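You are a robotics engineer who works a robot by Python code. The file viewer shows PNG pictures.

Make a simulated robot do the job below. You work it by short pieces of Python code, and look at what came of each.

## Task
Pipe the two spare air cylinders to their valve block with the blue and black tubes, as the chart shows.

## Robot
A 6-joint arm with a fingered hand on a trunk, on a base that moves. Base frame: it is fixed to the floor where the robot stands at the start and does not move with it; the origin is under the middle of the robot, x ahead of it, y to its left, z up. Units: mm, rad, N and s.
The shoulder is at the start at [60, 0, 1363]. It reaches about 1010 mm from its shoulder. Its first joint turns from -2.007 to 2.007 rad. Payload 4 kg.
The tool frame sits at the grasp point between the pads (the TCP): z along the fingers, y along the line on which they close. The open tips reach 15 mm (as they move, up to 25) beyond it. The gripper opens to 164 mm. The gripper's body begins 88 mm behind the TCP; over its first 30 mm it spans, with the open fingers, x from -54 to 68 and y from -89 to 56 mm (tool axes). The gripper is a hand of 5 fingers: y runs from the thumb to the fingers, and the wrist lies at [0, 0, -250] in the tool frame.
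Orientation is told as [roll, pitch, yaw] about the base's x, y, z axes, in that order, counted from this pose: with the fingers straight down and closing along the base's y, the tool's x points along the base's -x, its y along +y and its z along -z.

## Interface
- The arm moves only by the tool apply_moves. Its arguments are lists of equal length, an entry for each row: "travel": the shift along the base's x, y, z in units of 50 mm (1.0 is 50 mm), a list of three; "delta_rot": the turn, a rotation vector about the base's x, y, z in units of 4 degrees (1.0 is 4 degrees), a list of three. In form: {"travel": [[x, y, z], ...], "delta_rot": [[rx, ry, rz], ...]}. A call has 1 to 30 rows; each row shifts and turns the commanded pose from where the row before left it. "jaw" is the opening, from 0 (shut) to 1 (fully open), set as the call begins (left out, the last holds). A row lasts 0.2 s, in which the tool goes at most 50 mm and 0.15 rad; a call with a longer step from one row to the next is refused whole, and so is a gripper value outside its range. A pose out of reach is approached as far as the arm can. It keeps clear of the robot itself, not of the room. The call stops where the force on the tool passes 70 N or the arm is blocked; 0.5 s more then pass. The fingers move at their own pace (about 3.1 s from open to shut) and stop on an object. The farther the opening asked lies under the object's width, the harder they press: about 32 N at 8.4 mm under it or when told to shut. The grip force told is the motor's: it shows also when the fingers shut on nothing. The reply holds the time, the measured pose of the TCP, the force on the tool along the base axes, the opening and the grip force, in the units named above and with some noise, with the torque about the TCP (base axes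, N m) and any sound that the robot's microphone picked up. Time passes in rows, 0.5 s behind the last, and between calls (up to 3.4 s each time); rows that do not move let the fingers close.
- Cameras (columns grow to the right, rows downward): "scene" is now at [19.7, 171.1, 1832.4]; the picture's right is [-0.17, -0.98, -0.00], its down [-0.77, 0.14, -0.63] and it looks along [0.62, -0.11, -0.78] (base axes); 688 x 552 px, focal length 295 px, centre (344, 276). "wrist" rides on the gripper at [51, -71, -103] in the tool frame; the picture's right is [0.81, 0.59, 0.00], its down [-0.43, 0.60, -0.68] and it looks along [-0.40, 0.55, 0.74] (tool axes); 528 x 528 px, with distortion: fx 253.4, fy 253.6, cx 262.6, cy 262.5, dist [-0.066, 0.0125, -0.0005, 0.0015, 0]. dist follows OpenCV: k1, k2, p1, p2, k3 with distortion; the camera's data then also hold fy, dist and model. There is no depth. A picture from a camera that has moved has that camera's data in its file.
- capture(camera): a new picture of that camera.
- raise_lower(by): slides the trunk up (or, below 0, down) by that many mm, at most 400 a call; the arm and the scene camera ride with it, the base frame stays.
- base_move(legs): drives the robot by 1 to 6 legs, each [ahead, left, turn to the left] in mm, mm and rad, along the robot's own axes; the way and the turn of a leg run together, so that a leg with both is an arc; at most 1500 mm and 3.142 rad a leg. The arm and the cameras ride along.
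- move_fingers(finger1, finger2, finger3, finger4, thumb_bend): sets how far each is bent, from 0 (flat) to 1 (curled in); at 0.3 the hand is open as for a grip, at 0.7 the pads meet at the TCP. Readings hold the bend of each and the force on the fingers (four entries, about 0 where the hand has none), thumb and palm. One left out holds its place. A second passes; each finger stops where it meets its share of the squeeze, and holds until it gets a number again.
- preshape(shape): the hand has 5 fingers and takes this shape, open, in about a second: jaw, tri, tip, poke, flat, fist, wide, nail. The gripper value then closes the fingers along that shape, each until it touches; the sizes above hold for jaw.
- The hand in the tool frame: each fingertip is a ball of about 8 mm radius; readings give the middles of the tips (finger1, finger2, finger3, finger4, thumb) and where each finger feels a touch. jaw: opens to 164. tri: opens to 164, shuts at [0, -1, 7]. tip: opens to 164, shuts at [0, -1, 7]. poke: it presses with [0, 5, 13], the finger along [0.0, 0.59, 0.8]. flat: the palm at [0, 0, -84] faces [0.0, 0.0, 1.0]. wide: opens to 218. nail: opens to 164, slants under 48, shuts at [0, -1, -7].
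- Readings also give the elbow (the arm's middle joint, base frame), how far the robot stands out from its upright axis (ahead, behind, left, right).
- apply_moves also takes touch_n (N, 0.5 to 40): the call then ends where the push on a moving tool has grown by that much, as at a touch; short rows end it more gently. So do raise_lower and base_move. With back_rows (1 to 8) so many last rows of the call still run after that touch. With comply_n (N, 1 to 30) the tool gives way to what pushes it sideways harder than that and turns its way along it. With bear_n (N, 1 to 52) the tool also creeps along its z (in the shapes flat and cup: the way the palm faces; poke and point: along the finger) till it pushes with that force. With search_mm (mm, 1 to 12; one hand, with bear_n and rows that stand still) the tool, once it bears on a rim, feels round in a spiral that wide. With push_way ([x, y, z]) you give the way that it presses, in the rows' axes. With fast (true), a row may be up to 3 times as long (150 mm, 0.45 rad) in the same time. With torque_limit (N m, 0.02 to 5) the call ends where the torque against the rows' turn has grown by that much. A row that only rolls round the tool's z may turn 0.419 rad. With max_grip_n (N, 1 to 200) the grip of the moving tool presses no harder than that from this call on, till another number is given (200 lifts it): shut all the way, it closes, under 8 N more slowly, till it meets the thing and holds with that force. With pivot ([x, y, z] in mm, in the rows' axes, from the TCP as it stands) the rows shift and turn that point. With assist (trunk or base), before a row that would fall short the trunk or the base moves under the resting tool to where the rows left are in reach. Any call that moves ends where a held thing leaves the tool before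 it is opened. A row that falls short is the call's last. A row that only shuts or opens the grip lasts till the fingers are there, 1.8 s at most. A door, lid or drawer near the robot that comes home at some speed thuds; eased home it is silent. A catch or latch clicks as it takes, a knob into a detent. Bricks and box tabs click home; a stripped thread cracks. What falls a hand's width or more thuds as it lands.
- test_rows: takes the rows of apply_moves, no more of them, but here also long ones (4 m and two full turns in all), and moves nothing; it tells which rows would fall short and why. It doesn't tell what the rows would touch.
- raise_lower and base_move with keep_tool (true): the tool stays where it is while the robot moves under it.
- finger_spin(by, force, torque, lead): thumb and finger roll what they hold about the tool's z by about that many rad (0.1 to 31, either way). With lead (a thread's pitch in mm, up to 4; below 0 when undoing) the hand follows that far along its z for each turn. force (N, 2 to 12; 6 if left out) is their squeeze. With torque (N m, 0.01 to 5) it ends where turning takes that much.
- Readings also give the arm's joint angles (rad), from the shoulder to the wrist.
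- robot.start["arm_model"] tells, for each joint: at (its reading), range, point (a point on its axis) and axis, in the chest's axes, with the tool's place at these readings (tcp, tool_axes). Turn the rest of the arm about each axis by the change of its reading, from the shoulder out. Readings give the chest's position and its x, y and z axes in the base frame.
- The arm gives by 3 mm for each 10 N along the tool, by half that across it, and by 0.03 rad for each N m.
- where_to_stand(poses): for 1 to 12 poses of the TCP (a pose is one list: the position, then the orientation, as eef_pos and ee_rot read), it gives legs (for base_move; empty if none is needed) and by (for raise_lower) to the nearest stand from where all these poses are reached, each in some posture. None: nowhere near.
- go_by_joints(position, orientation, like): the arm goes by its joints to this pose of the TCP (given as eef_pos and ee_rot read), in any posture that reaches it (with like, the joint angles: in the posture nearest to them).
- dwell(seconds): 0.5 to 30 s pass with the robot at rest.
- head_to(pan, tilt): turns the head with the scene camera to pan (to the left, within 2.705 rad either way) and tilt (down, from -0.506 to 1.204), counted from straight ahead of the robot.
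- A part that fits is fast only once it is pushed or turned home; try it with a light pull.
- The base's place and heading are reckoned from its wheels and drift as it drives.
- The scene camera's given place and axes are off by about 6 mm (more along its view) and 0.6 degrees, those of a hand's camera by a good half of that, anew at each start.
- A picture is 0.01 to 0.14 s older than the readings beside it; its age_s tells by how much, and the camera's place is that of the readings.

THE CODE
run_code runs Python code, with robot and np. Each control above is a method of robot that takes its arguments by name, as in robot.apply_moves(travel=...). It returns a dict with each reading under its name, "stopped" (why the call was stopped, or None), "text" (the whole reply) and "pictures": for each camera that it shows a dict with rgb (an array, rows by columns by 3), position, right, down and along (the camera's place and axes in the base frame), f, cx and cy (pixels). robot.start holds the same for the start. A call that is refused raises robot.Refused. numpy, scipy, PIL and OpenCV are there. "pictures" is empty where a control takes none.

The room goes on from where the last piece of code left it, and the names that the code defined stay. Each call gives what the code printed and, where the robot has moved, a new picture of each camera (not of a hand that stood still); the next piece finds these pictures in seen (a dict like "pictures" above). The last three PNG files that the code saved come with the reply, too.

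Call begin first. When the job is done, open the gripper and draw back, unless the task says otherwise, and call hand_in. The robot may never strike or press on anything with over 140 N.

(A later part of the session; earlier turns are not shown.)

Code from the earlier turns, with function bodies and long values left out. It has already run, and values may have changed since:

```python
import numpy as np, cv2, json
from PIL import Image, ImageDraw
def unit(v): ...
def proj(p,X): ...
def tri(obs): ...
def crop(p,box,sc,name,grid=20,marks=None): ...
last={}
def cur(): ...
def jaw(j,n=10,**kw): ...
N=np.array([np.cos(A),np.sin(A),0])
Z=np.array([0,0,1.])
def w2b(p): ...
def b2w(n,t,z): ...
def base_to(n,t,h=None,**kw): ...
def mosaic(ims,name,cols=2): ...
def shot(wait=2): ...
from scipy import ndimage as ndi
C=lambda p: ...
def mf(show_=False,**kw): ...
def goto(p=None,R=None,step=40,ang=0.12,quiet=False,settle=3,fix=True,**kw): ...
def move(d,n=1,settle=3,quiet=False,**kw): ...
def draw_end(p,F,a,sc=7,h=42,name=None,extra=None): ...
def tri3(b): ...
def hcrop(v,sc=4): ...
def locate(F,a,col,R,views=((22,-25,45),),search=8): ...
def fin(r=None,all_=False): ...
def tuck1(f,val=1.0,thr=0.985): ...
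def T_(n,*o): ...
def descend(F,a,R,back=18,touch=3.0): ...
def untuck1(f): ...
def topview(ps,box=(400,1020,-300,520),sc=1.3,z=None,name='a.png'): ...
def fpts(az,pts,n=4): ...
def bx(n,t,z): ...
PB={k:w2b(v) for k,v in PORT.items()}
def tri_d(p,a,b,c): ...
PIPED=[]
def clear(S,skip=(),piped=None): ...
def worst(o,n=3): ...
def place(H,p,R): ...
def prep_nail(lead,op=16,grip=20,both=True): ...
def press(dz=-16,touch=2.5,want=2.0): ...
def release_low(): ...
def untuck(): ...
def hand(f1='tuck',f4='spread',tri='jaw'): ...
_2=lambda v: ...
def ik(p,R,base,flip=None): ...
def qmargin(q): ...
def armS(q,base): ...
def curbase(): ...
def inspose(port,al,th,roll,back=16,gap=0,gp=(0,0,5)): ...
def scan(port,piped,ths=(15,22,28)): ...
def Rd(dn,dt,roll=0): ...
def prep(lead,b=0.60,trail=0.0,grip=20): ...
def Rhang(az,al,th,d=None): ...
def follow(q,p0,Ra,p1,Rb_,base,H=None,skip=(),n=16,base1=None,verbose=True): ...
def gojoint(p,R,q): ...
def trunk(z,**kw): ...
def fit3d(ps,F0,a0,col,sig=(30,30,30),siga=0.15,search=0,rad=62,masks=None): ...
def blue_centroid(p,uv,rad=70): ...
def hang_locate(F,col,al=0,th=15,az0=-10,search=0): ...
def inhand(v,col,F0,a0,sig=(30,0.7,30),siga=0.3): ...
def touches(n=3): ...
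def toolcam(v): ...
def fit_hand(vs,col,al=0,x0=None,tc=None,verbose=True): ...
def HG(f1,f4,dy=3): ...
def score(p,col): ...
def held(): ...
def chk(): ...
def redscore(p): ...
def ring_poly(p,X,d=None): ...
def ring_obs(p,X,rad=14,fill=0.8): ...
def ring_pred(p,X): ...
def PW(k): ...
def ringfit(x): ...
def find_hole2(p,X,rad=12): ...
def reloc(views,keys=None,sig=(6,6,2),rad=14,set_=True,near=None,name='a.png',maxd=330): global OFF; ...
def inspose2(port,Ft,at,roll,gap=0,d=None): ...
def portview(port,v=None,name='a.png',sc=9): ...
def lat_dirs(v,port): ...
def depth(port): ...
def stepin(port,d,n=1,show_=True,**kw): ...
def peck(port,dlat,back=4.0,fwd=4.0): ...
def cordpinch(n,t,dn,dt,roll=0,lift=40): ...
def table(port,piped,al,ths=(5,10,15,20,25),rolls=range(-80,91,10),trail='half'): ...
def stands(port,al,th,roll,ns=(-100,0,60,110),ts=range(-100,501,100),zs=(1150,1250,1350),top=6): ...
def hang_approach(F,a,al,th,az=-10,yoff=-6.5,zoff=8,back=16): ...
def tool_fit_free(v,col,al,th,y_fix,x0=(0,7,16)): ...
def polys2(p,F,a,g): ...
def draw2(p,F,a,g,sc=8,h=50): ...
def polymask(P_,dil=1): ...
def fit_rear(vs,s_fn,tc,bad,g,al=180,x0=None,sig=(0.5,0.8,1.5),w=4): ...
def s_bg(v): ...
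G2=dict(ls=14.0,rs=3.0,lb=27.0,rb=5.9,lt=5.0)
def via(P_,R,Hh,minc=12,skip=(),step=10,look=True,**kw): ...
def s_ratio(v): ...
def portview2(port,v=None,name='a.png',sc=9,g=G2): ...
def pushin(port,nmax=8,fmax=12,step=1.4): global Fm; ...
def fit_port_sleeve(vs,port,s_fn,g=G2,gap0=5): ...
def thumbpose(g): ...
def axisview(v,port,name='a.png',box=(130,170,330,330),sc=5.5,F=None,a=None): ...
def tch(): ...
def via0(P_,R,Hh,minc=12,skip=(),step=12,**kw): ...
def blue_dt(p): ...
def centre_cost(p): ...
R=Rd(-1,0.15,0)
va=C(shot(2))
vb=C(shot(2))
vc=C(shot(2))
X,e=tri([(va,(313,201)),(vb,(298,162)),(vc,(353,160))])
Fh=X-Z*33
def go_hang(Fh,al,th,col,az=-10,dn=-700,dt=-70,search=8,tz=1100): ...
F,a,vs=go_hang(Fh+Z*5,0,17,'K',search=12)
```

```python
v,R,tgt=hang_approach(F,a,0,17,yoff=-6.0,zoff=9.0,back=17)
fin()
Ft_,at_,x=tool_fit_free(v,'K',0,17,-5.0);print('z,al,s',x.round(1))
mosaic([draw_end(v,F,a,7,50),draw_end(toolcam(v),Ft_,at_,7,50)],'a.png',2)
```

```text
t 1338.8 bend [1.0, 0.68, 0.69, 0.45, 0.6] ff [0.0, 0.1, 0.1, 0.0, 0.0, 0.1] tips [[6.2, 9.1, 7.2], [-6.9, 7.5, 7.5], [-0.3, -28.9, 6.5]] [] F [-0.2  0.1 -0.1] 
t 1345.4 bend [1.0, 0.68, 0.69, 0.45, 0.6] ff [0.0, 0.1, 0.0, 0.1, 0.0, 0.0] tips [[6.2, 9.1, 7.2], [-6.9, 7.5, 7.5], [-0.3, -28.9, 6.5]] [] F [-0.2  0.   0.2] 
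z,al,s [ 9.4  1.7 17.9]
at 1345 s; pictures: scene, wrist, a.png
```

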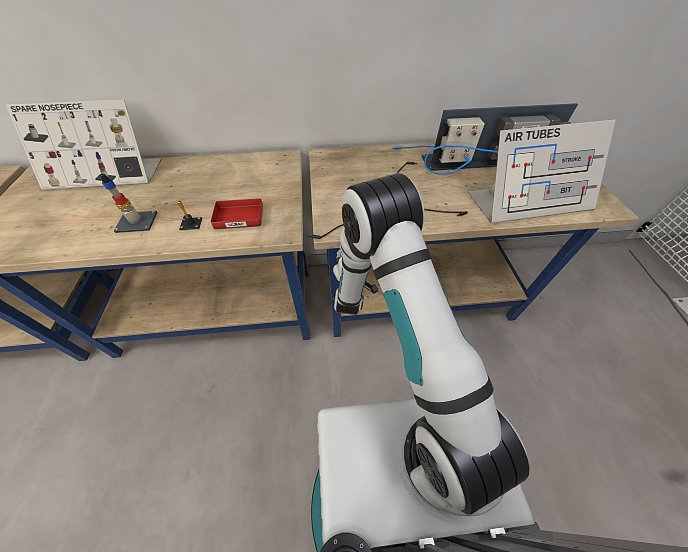

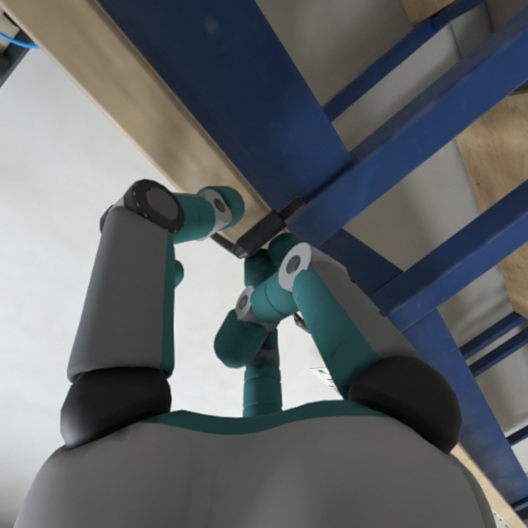

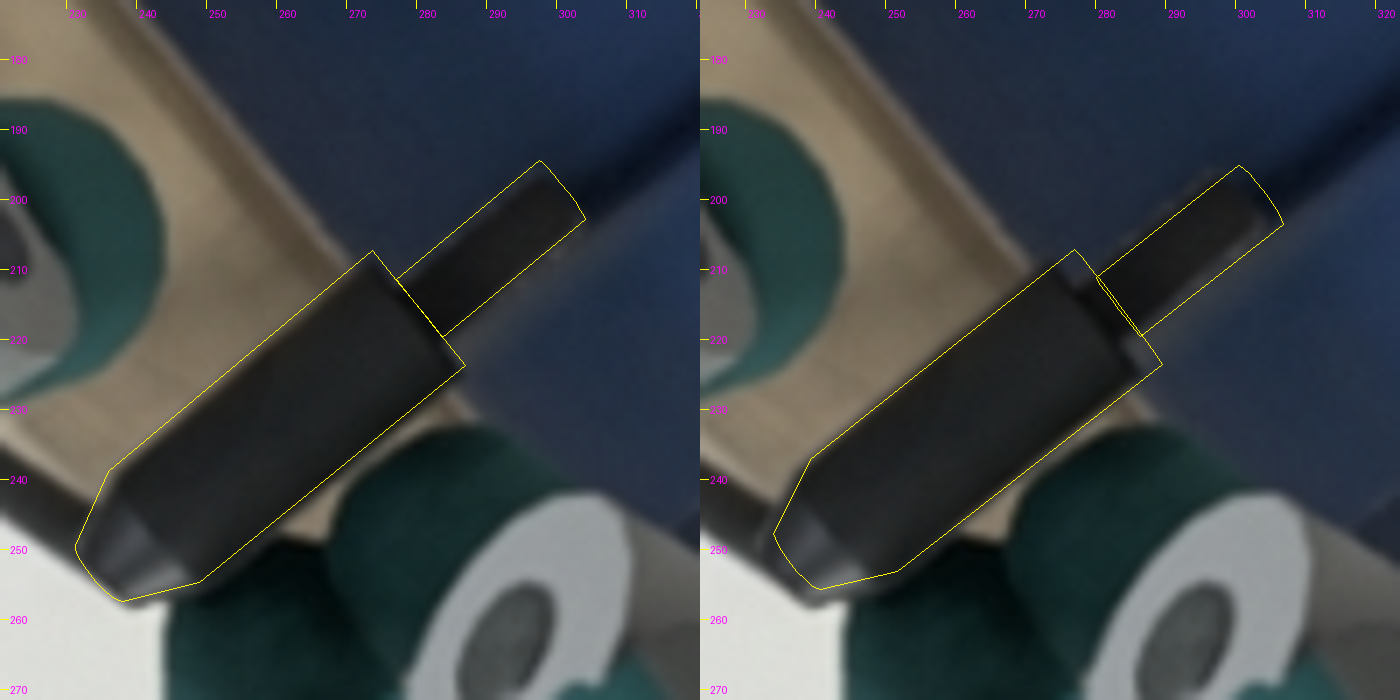

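```python
move(-R[:,1]*1.5+unit(R[:,2]*[1,1,0])*0.5,quiet=True,settle=6);v0=C(shot(2))
for i in range(3): mf(thumb_bend=0.70);fin()
v=C(shot(2));mosaic([crop(x,(210,175,330,295),6,None,10) for x in (v0,v)],'a.png',2)
```

```text
t 1348.7 bend [1.0, 0.66, 0.65, 0.45, 0.7] ff [0.0, 6.4, 5.8, 0.0, 10.8, 0.0] tips [[7.1, 14.1, 8.4], [-6.4, 12.8, 8.8], [0.0, -8.7, 8.2]] ['touch: [-, [6.3, 8.9, 9.3], [-6.3, 9.6, 8.2], -, [-0.2, -4.4, 8.6]]'] F [-0.1  0.2  0.3] 
t 1349.6 bend [1.0, 0.65, 0.65, 0.45, 0.69] ff [0.0, 9.1, 8.6, 0.0, 17.6, 0.1] tips [[7.1, 14.1, 8.4], [-6.2, 13.9, 9.2], [-0.3, -8.1, 5.5]] ['touch: [-, [7.0, 7.1, 8.0], [-7.5, 8.8, 7.4], -, [0.3, -3.9, 7.0]]'] F [0.1 0.  0. ] 
t 1350.5 bend [1.0, 0.65, 0.65, 0.45, 0.69] ff [0.0, 9.0, 8.5, 0.0, 17.6, 0.0] tips [[7.1, 14.1, 8.4], [-6.2, 13.9, 9.2], [-0.3, -8.1, 5.5]] ['touch: [-, [6.9, 8.2, 8.1], [-7.2, 9.1, 7.0], -, [-0.6, -3.6, 6.9]]'] F [-0.  -0.3  0. ]
at 1351 s; pictures: scene, wrist, a.png
```

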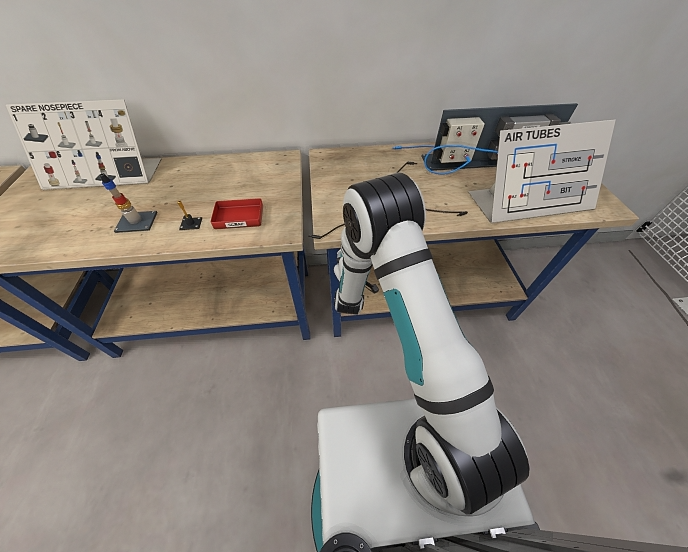

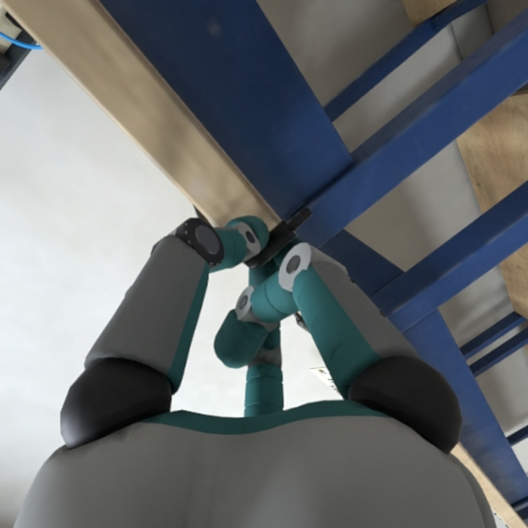

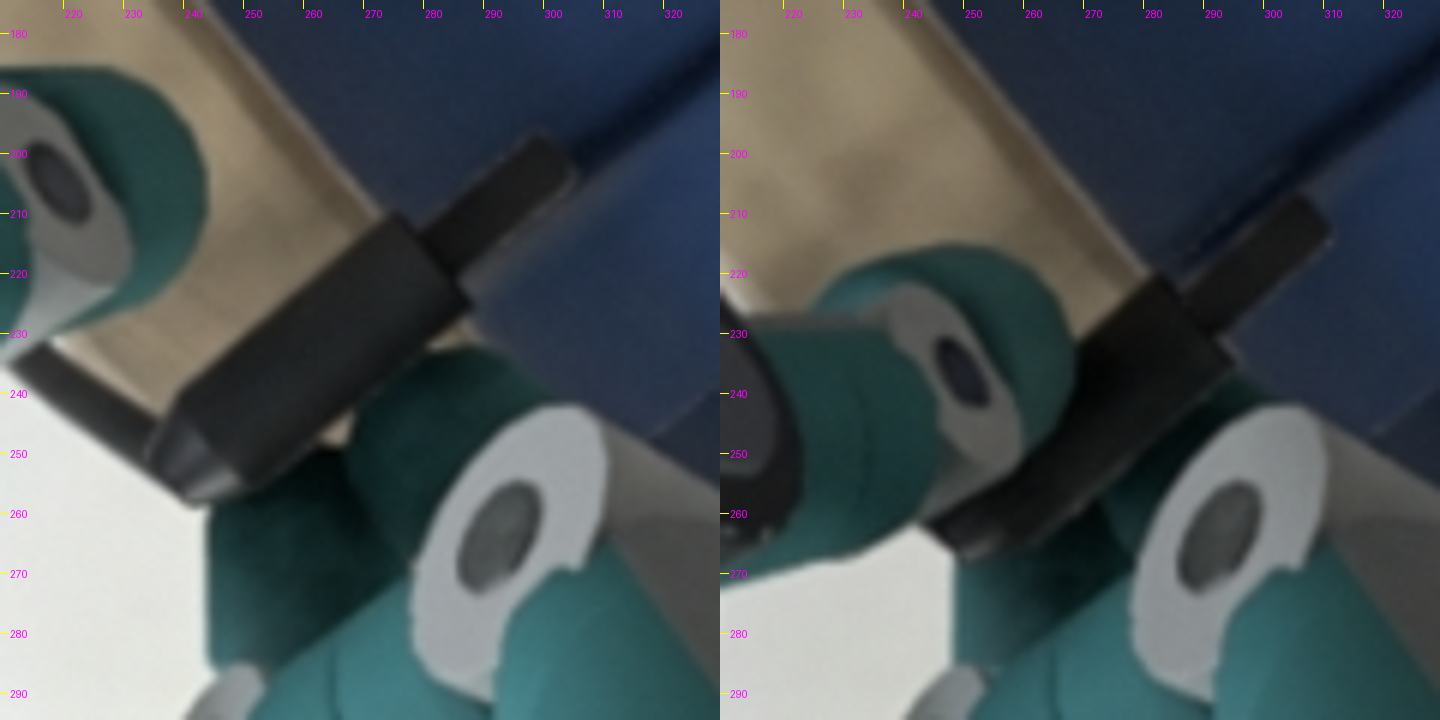

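```python
p,R=cur()
goto(p+Z*160,R,step=12,quiet=True);chk();fin()
vs=[C(shot(2)),C(shot(1))]
tc=touches(6);print(tc.round(1))
def s_dark(v):
    im=v['rgb'].astype(float);r,g,b=im[...,0],im[...,1],im[...,2]
    bg=np.percentile(r[190:230,290:330],80);return np.clip((bg*0.97-r)/(bg*0.97-35),0,1)
def teal_mask(v,it=1):
    im=v['rgb'].astype(float);r,g,b=im[...,0],im[...,1],im[...,2];return ndi.binary_dilation((g>1.3*r+3)&(b<1.25*g),iterations=it)
FRONT=~polymask([(268,236),(272,205),(300,185),(335,200),(330,225),(300,236),(290,237),(283,243)],0)
Ft,at,xh=fit_rear(vs,s_dark,tc,FRONT|teal_mask(vs[0]),G2,al=0,x0=[2.5,7,0,17,16])
draw2(toolcam(vs[0]),Ft,at,G2,9,50).save('a.png')
```

```text
t 1355.4 bend [1.0, 0.65, 0.65, 0.45, 0.69] ff [0.0, 9.1, 8.7, 0.0, 17.6, 0.1] tips [[7.1, 14.1, 8.4], [-6.2, 13.9, 9.2], [-0.3, -8.1, 5.5]] ['touch: [-, [7.2, 7.7, 7.9], [-6.9, 9.6, 7.3], -, [-0.7, -3.2, 6.4]]'] F [ 0.2 -0.2 -0.2] 
[[ 6.9  8.   8.2]
 [-7.4  9.2  6.8]
 [-0.2 -3.1  7. ]]
prior [ 2.8  7.3 -4.6] fit y,z,al,th,s [ 3.4  6.5 -5.5 13.8 17.5] -1046.1
at 1359 s; pictures: scene, wrist, a.png
```

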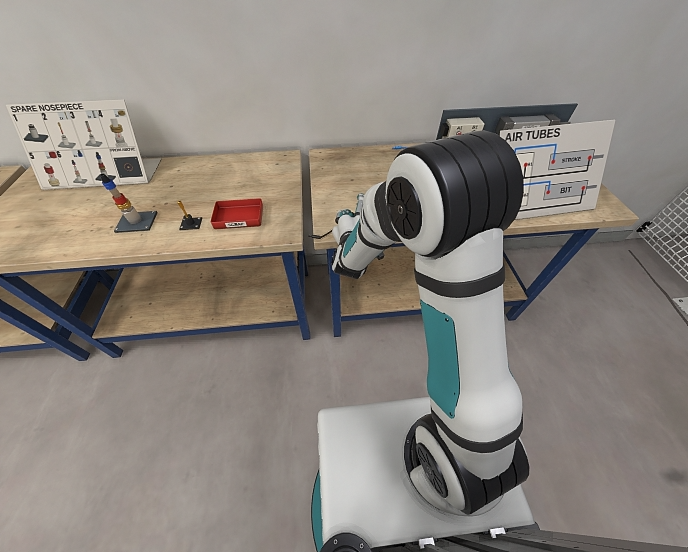

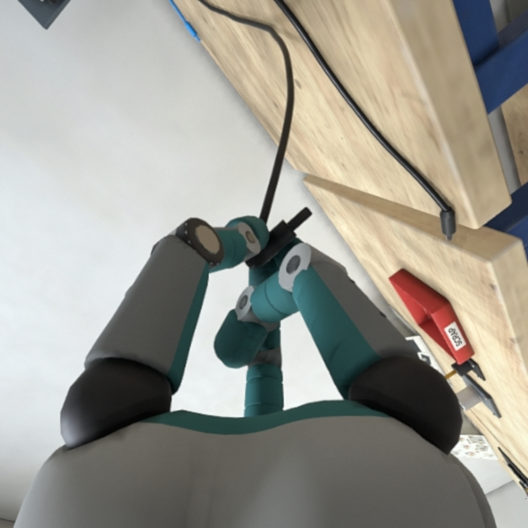

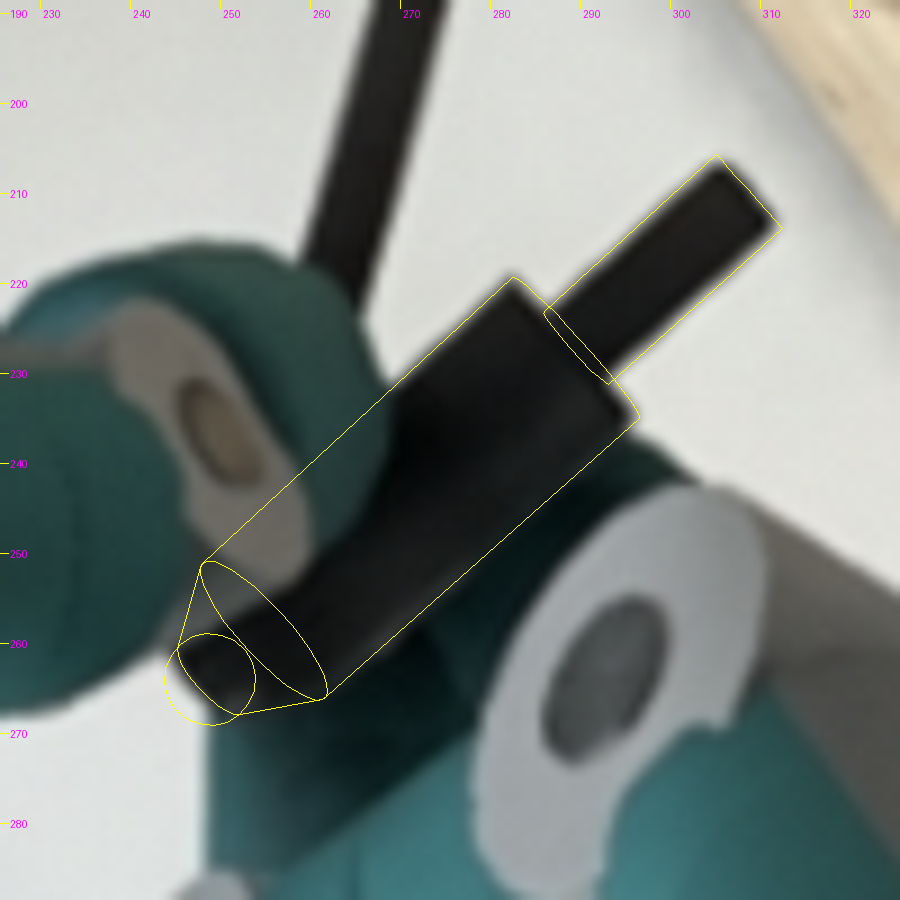

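```python
tc2=tc.copy();tc2[0,1]+=0.15;tc2[1,1]-=0.15
Ft,at,xh=fit_rear(vs,s_dark,tc2,FRONT|teal_mask(vs[0]),G2,al=0,x0=[2.5,7,0,17,16],sig=(0.4,0.8,0.5))
H1=hand('tuck','half')
for roll in (30,40,50,60,70):
    o=clear(np.vstack([place(H1,*inspose2('A2',Ft,at,roll,gap=g)) for g in (-3,10,22)]),skip=('A2',));print(roll,worst(o,4))
pI,RI=inspose2('A2',Ft,at,55,gap=22);print(w2b(pI),w2b(RI[:,2]))
p,R=cur();q=np.array(last['joint angles']);b0=curbase()
pa=p+N*150;ba=(b0[0]+150,b0[1],0,1200)
qa=min(ik(pa+Z*100,R,ba),key=lambda x:abs(x-q).max());print(qa)
pb=b2w(540,150,1020)
qb,_,_=follow(qa,pa+Z*100,R,pb,RI,ba,H1)
bc=(60,180,0,1250);pc=b2w(620,20,1000)
qc,_,_=follow(qb,pb,RI,pb,RI,ba,H1,base1=(0,200,0,1200))
qc,_,_=follow(qc,pb,RI,pc,RI,(0,200,0,1200),H1)
qd,_,_=follow(qc,pc,RI,pI,RI,(0,200,0,1200),H1)
```

```text
prior [ 2.8  7.3 -3.4] fit y,z,al,th,s [ 3.3  6.4 -3.7 16.6 17.5] -1042.8
30 [('A1', 4.0), ('block', 8.1), ('sol1', 10.7), ('sol2', 25.9)]
40 [('A1', 8.9), ('block', 9.5), ('sol1', 16.0), ('sol2', 20.9)]
50 [('block', 10.7), ('sol2', 17.1), ('A1', 19.1), ('sol1', 24.3)]
60 [('block', 12.5), ('sol2', 15.4), ('sol1', 24.6), ('B2', 29.2)]
70 [('block', 13.3), ('sol2', 15.4), ('sol1', 27.7), ('B2', 30.1)]
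[ 701.85 -130.68  928.54] [ 0.29 -0.79 -0.55]
[-0.28  0.45  0.    2.19  0.6  -0.84 -1.85]
  q [-0.16  0.84  0.    1.49  1.91 -1.05 -0.7 ] margin 0.25 jump 0.11 [('table', 118.3), ('bench2', 177.6), ('sol1', 299.4)]
  q [-0.34  0.5   0.    2.13  1.88 -1.07 -0.33] margin 0.35 jump 0.05 [('table', 132.8), ('bench2', 233.6), ('sol1', 299.4)]
  q [-0.03  0.64  0.    1.94  1.66 -0.92 -0.42] margin 0.35 jump 0.02 [('table', 112.8), ('sol1', 154.3), ('block', 158.3)]
  q [ 0.23  0.97  0.    1.53  1.52 -0.77 -0.54] margin 0.49 jump 0.04 [('A2', 25.3), ('B2', 30.8), ('block', 35.4)]
at 1359 s; pictures: none, as the robot has not moved
```

```python
pI,RI=inspose2('A2',Ft,at,58,gap=22)
trunk(1200);chk()
base_to(-190,250);chk()
via(b2w(560,220,1080),RI,H1,step=15,ang=0.07,look=False);fin()
base_to(20,230,keep_tool=True);chk()
v=via(b2w(690,150,1060),RI,H1,step=15)
views=[via(b2w(650,40,1010),RI,H1,step=12)]
mosaic([Image.fromarray(x['rgb']) for x in (v,views[0])],'a.png',2)
```

```text
base (array([-190.93,  250.02]), 0.106) None tcp [ 503.68  324.27 1088.1 ]
  q [-0.28  0.83  0.    1.35  1.99 -1.23 -0.81] margin 0.18 jump 0.1 [('table', 144.0), ('bench2', 164.6), ('sol1', 344.2)]
t 1373.1 bend [1.0, 0.65, 0.65, 0.45, 0.69] ff [0.0, 9.0, 8.7, 0.0, 17.2, 0.1] tips [[7.4, 14.3, 9.4], [-7.2, 14.4, 10.3], [-0.3, -8.1, 5.5]] ['touch: [-, [7.8, 8.4, 8.3], [-6.7, 8.6, 7.9], -, [-0.5, -2.9, 6.3]]'] F [ 0.1 -0.   0.1] 
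base (array([ 17.96, 228.33]), 0.1) None tcp [ 558.68  221.82 1081.  ]
  q [-0.24  0.66  0.    1.73  1.88 -1.12 -0.62] margin 0.19 jump 0.03 [('table', 173.2), ('bench2', 218.8), ('sol1', 222.3)]
  q [-0.04  0.65  0.    1.92  1.63 -0.96 -0.44] margin 0.3 jump 0.02 [('table', 123.2), ('sol1', 144.1), ('block', 151.4)]
at 1387 s; pictures: scene, wrist, a.png
```

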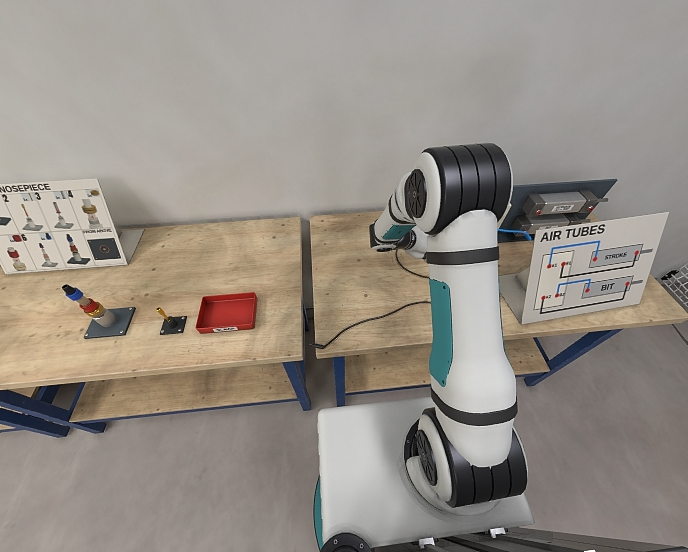

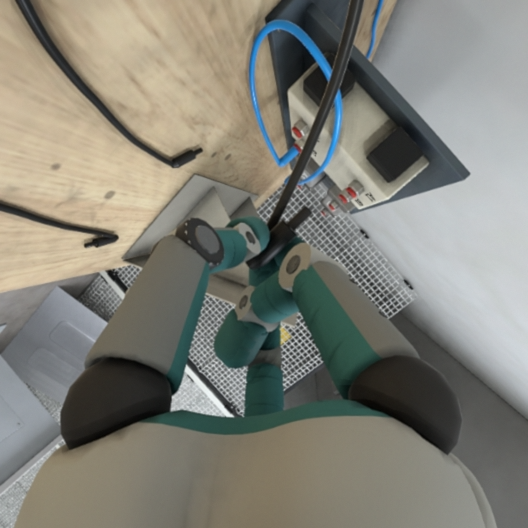

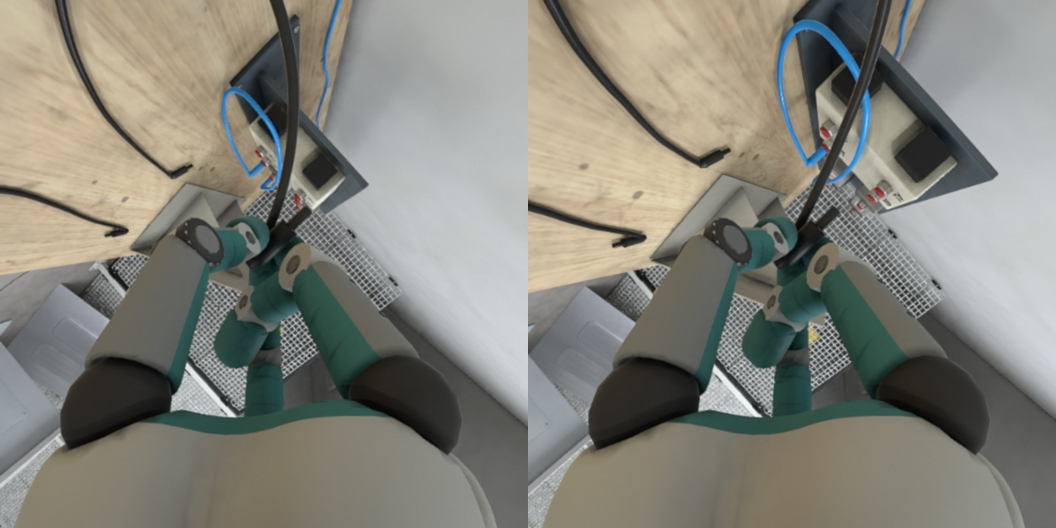

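```python
views.append(via(b2w(640,-30,980),RI,H1,step=10))
views.append(via(b2w(650,-90,950),RI,H1,step=10))
views.append(via(b2w(665,-125,932),RI,H1,step=8))
reloc(views,rad=16)
mosaic([crop(v,(130,0,460,330),1.6,None,0,proj(v,[PW(k) for k in PB])) for v in views[1:]],'b.png',3)
```

```text
q [ 0.1   0.71  0.    1.93  1.47 -0.89 -0.36] margin 0.45 jump 0.01 [('table', 93.2), ('block', 114.4), ('sol1', 114.8)]
  q [ 0.22  0.81  0.    1.83  1.35 -0.84 -0.33] margin 0.52 jump 0.01 [('table', 63.2), ('A2', 83.4), ('cb2', 86.6)]
  q [ 0.27  0.89  0.    1.73  1.31 -0.81 -0.35] margin 0.57 jump 0.01 [('table', 45.2), ('B2', 50.2), ('cb2', 50.7)]
offset [-3.  -8.2  0.3] sd [0.8 2.  0.6] [(2, 'A1', [0.2, 0.2]), (2, 'A2', [1.5, 1.6]), (3, 'A2', [-1.9, -2.0])]
at 1398 s; pictures: scene, wrist, a.png, b.png
```

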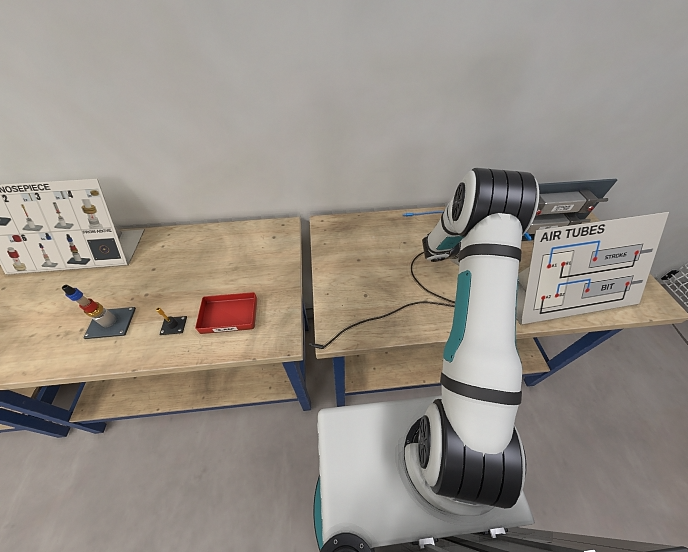

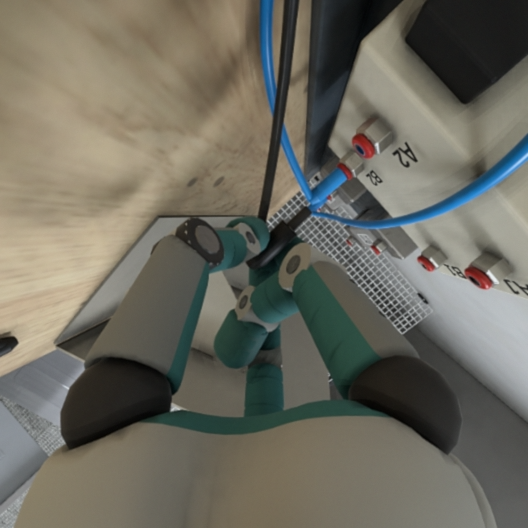

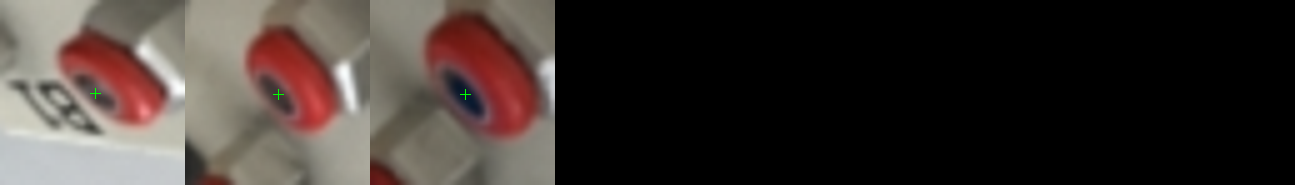

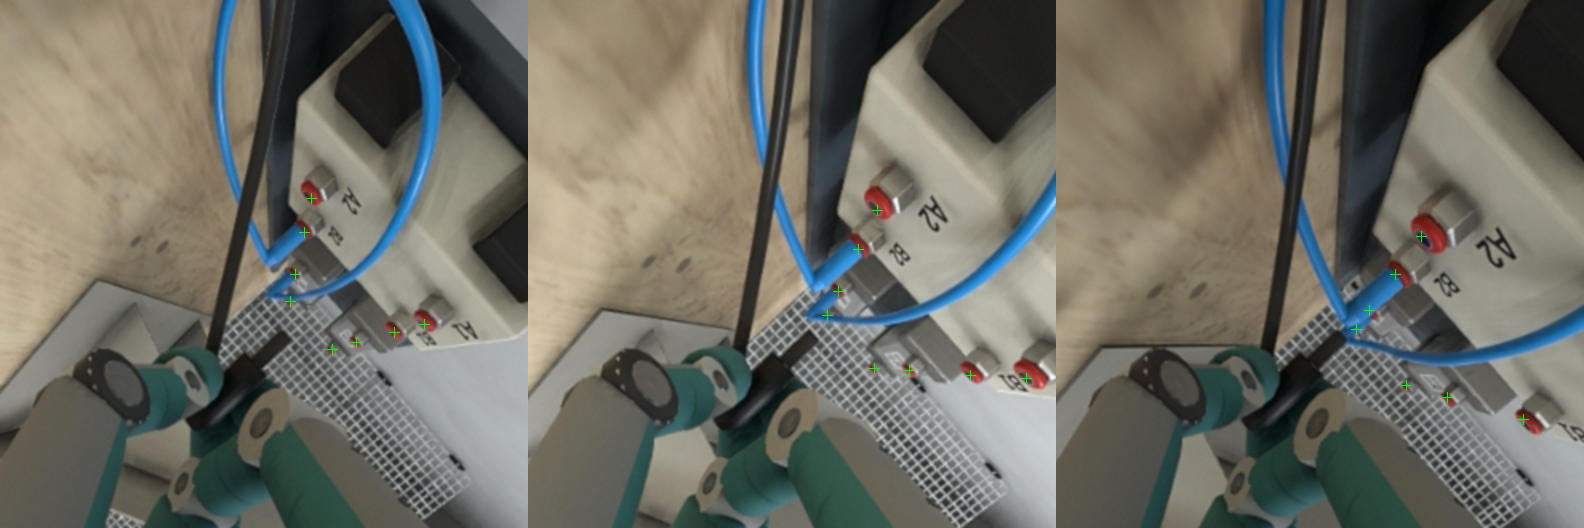

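```python
_,Ra=inspose2('A2',Ft,at,30);_,Rb2=inspose2('A2',Ft,at,10)
views.append(via(b2w(660,-100,935),Ra,H1,step=8,ang=0.06))
views.append(via(b2w(665,-110,925),Rb2,H1,step=8,ang=0.06))
reloc(views,rad=16)
mosaic([crop(v,(130,0,460,330),1.6,None,0,proj(v,[PW(k) for k in PB])) for v in views[-3:]],'b.png',3)
```

```text
q [ 0.38  0.74  0.    1.73  2.04 -0.38 -0.99] margin 0.6 jump 0.09 [('table', 44.7), ('B2', 49.3), ('cb2', 50.1)]
  q [ 0.51  0.79  0.    1.56  3.14 -0.45 -2.06] margin -0.28 jump 0.08 [('table', 40.3), ('B2', 56.9), ('chart2', 58.2)]
Traceback (most recent call last):
  File "code151", line 3, in <module>
    views.append(via(b2w(665,-110,925),Rb2,H1,step=8,ang=0.06))
                 ~~~^^^^^^^^^^^^^^^^^^^^^^^^^^^^^^^^^^^^^^^^^^
  File "code111", line 3, in via
    assert c_>minc and m_>0.03,(c_,m_)
           ^^^^^^^^^^^^^^^^^^^
AssertionError: (np.float64(40.30545651991861), np.float64(-0.2774026758309991))
at 1402 s; pictures: scene, wrist
```

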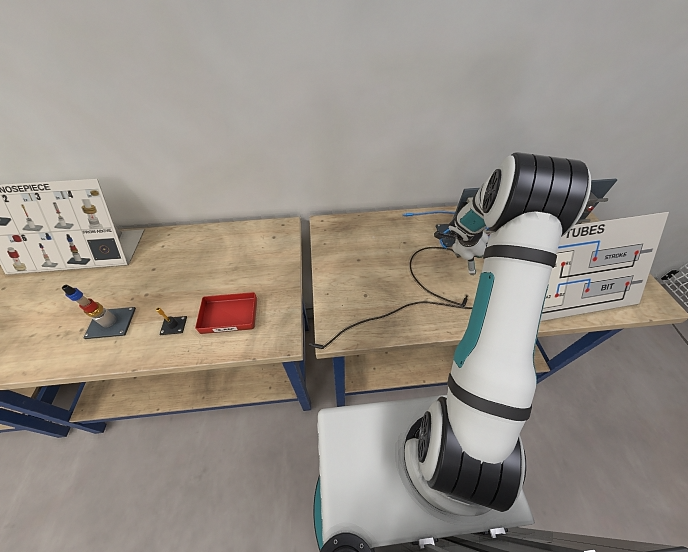

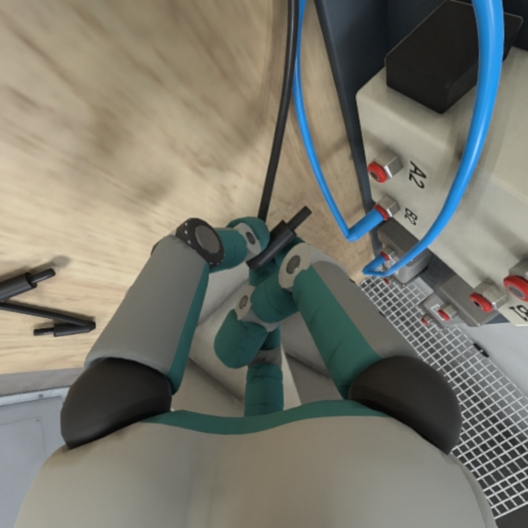

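```python
views.append(via(b2w(665,-135,960),Ra,H1,step=8))
views.append(via(b2w(675,-130,928),RI,H1,step=8,ang=0.06))
reloc(views,rad=16)
mosaic([crop(v,(130,0,460,330),1.6,None,0,proj(v,[PW(k) for k in PB])) for v in views[-3:]],'b.png',3)
```

```text
q [ 0.43  0.73  0.    1.67  2.2  -0.39 -1.21] margin 0.66 jump 0.01 [('table', 47.5), ('B2', 49.4), ('A1', 60.3)]
  q [ 0.27  0.92  0.    1.69  1.33 -0.8  -0.37] margin 0.61 jump 0.11 [('B2', 40.0), ('table', 41.2), ('cb2', 47.1)]
offset [-3.9 -5.7 -0.3] sd [0.4 0.8 0.4] [(2, 'A1', [0.5, 0.5]), (2, 'A2', [0.5, 0.5]), (3, 'A2', [-3.0, -3.0]), (4, 'A2', [1.0, -0.2]), (5, 'A2', [-0.3, 0.7])]
at 1410 s; pictures: scene, wrist, a.png, b.png
```

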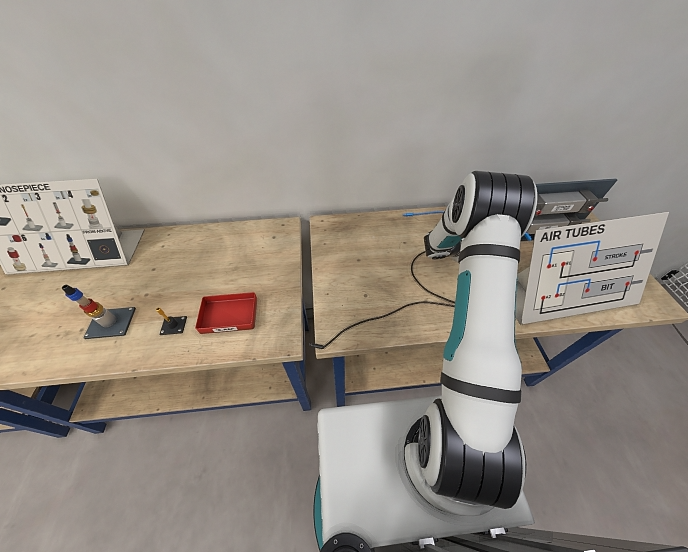

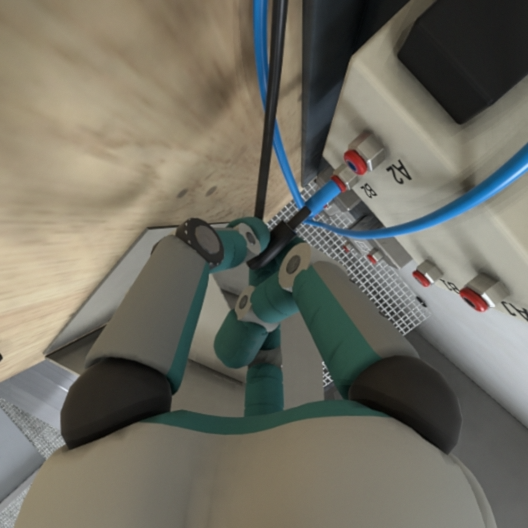

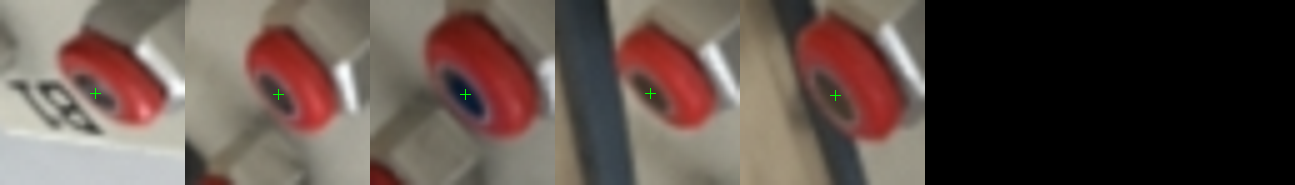

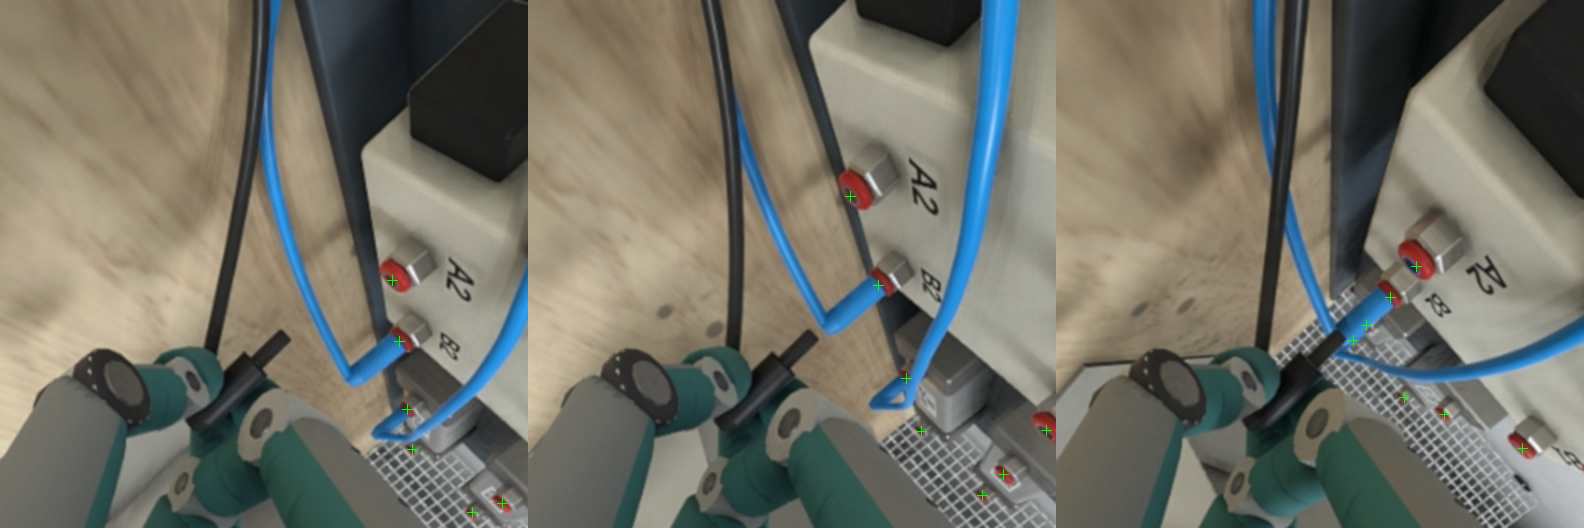

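```python
pI,RI=inspose2('A2',Ft,at,58,gap=22)
v=via(pI,RI,H1,step=6,minc=8,skip=('A2',),touch_n=3)
los,perp=lat_dirs(v,'A2');print(depth('A2'),w2b(los),w2b(perp));portview2('A2',v);fin()
```

```text
q [ 0.26  0.96  0.    1.6   1.38 -0.8  -0.44] margin 0.61 jump 0.01 [('B2', 33.1), ('block', 38.4), ('table', 39.8)]
[-6.53 -0.52 -2.29] [-0.   -1.   -0.02] [ 0.    0.02 -1.  ]
t 1412.9 bend [1.0, 0.65, 0.65, 0.45, 0.69] ff [0.1, 9.2, 8.5, 0.0, 17.7, 0.1] tips [[7.4, 14.3, 9.4], [-7.2, 14.4, 10.3], [-0.2, -8.1, 6.1]] ['touch: [-, [8.5, 8.4, 8.9], [-7.2, 9.2, 8.4], -, [-0.7, -3.7, 5.3]]'] F [-0.1 -0.5 -0.4]
at 1413 s; pictures: scene, wrist, a.png
```

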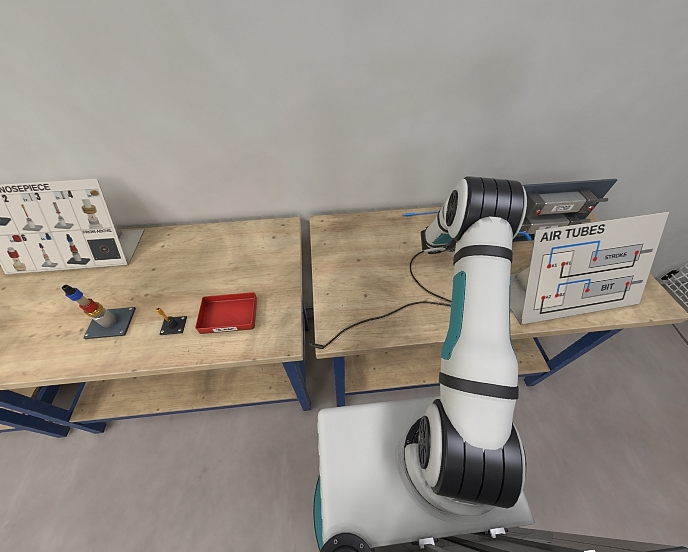

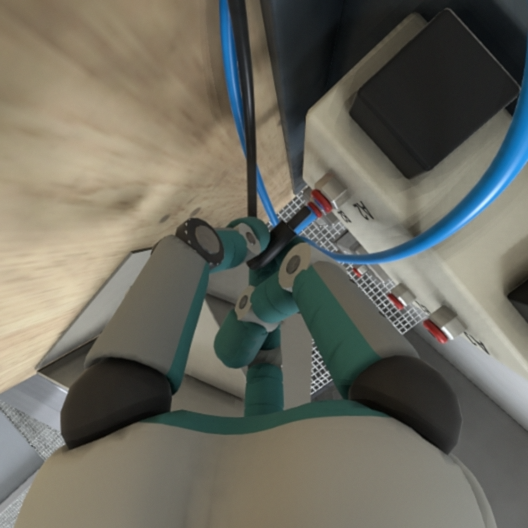

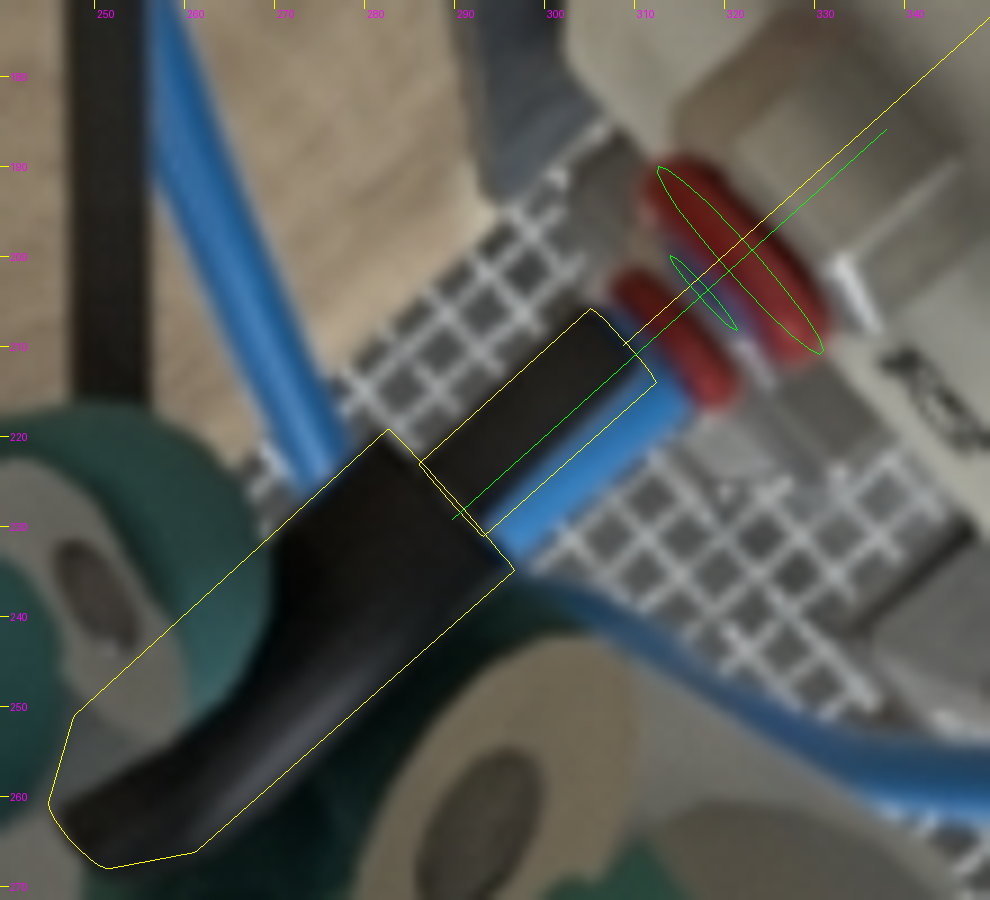

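```python
Fm,snd,r=stepin('A2',N*3-perp*0.8+los*1.5,n=2)
for i in range(6):
    Fm,snd,r=stepin('A2',N*1.2)
    if abs(Fm[0])>3 or snd: break
v,im=portview2('A2')
```

```text
tip [-4.2 -3.3 -0.8] F [-0.1 -0.3  0.2] lat(los,perp) [ 0.2 -0.2] ff [9.3, 8.6, 17.5]  
tip [-3.2 -3.6 -0.1] F [-0.1 -0.4  0.3] lat(los,perp) [ 0.4 -0.3] ff [9.2, 8.6, 17.5]  
tip [-2.2 -3.8 -0.7] F [ 0.2 -0.3  0.3] lat(los,perp) [ 0.3 -0.3] ff [9.2, 8.6, 17.5]  
tip [-0.5 -3.2  0.1] F [-0.5 -0.4  0.2] lat(los,perp) [ 0.4 -0.2] ff [9.2, 8.6, 17.5]  
tip [-1.  -3.   0.3] F [-0.6  0.3  0.1] lat(los,perp) [-0.3 -0.1] ff [9.5, 8.4, 17.6]  
tip [ 1.4 -4.9  0.3] F [-1.2  0.2  0.8] lat(los,perp) [-0.3 -0.8] ff [9.5, 8.5, 17.4]  
tip [ 2.9 -2.6  0.3] F [-3.3 -0.1  1.1] lat(los,perp) [ 0.  -1.1] ff [9.9, 8.6, 17.8]
at 1422 s; pictures: scene, wrist, a.png
```

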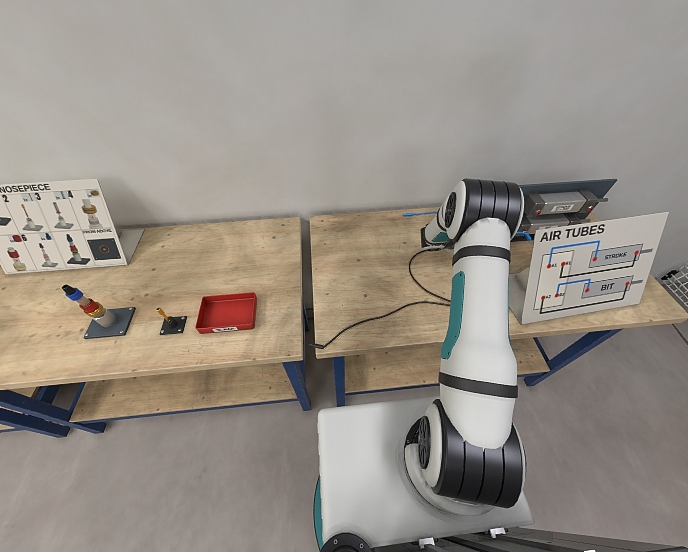

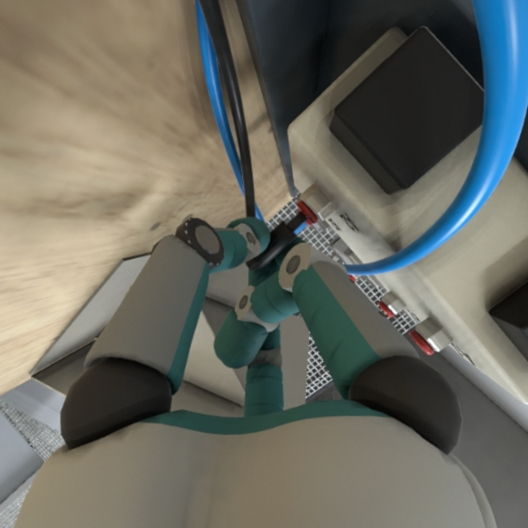

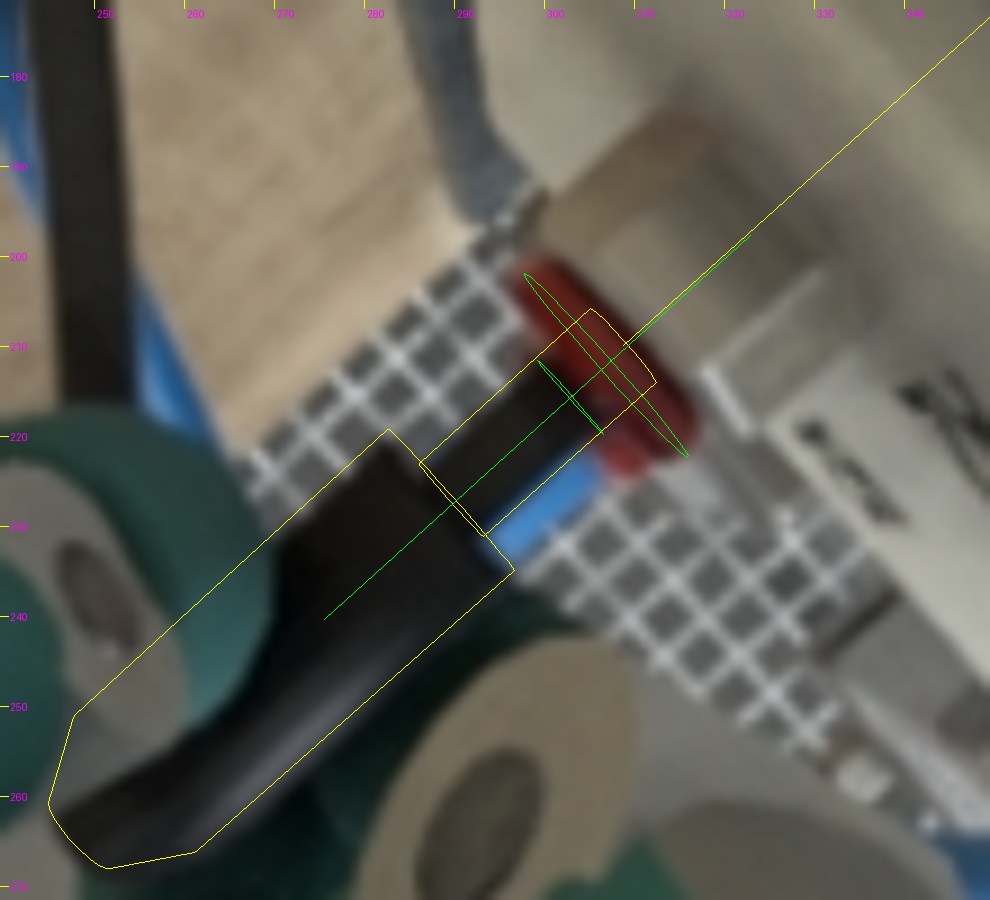

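```python
def push2(port,nmax=8,fmax=12,step=1.4,gain=0.15,dead=1.0):
    global Fm
    f0=np.array(last['finger forces'])
    for i in range(nmax):
        lat=np.array([0,Fm[1],Fm[2]]);lat=np.sign(lat)*np.maximum(abs(lat)-dead,0);d=np.clip(b2w(*lat)*gain,-0.4,0.4)
        Fm,snd,r=stepin(port,N*step+d)
        f=np.array(r['finger forces'])
        if abs(Fm[0])>fmax or snd or not held() or r['stopped'] or min(f[1],f[2])<5.5: break
    return snd
Fm,snd,r=stepin('A2',-perp*0.4)
snd=push2('A2',8,12)
v,im=portview2('A2');fin()
```

```text
tip [ 2.9 -2.6  0.4] F [-3.8 -0.   0.7] lat(los,perp) [ 0.  -0.7] ff [9.9, 8.5, 17.6]  
tip [ 3.  -3.1 -0.5] F [-4.9  0.1  0.3] lat(los,perp) [-0.1 -0.3] ff [9.6, 8.6, 17.9]  
tip [ 3.4 -3.2 -0.6] F [-6.   0.3  0.3] lat(los,perp) [-0.3 -0.3] ff [9.5, 8.6, 18.1]  
tip [ 6.4 -2.5 -0.8] F [-4.3  0.   0.3] lat(los,perp) [-0.  -0.3] ff [9.7, 8.3, 17.8]  
tip [ 6.7 -2.7 -0.9] F [-5.5  0.2  0.4] lat(los,perp) [-0.2 -0.4] ff [9.5, 8.4, 18.1]  
tip [ 6.9 -1.9 -0.4] F [-8.1  0.5  0.1] lat(los,perp) [-0.5 -0.1] ff [9.5, 8.5, 18.3]  
tip [ 7.4 -2.  -0.4] F [-10.6   1.5  -0.3] lat(los,perp) [-1.5  0.3] ff [9.4, 8.6, 19.2]  
tip [ 8.8 -2.  -0.4] F [-11.    0.8  -0.3] lat(los,perp) [-0.7  0.3] ff [9.5, 8.4, 18.9]  
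tip [ 9.4 -3.2 -0.7] F [-13.9   2.   -0.6] lat(los,perp) [-2.   0.7] ff [9.4, 8.3, 19.7]  
t 1432.0 bend [1.0, 0.65, 0.64, 0.45, 0.69] ff [0.0, 9.6, 8.3, 0.0, 19.7, 0.0] tips [[7.3, 13.4, 9.0], [-10.0, 13.8, 9.9], [1.4, -7.5, 4.7]] ['touch: [-, [6.1, 8.9, 7.8], [-8.6, 8.7, 8.5], -, [-0.2, -2.7, 6.3]]'] F [-13.4   2.   -0.8]
at 1432 s; pictures: scene, wrist, a.png
```

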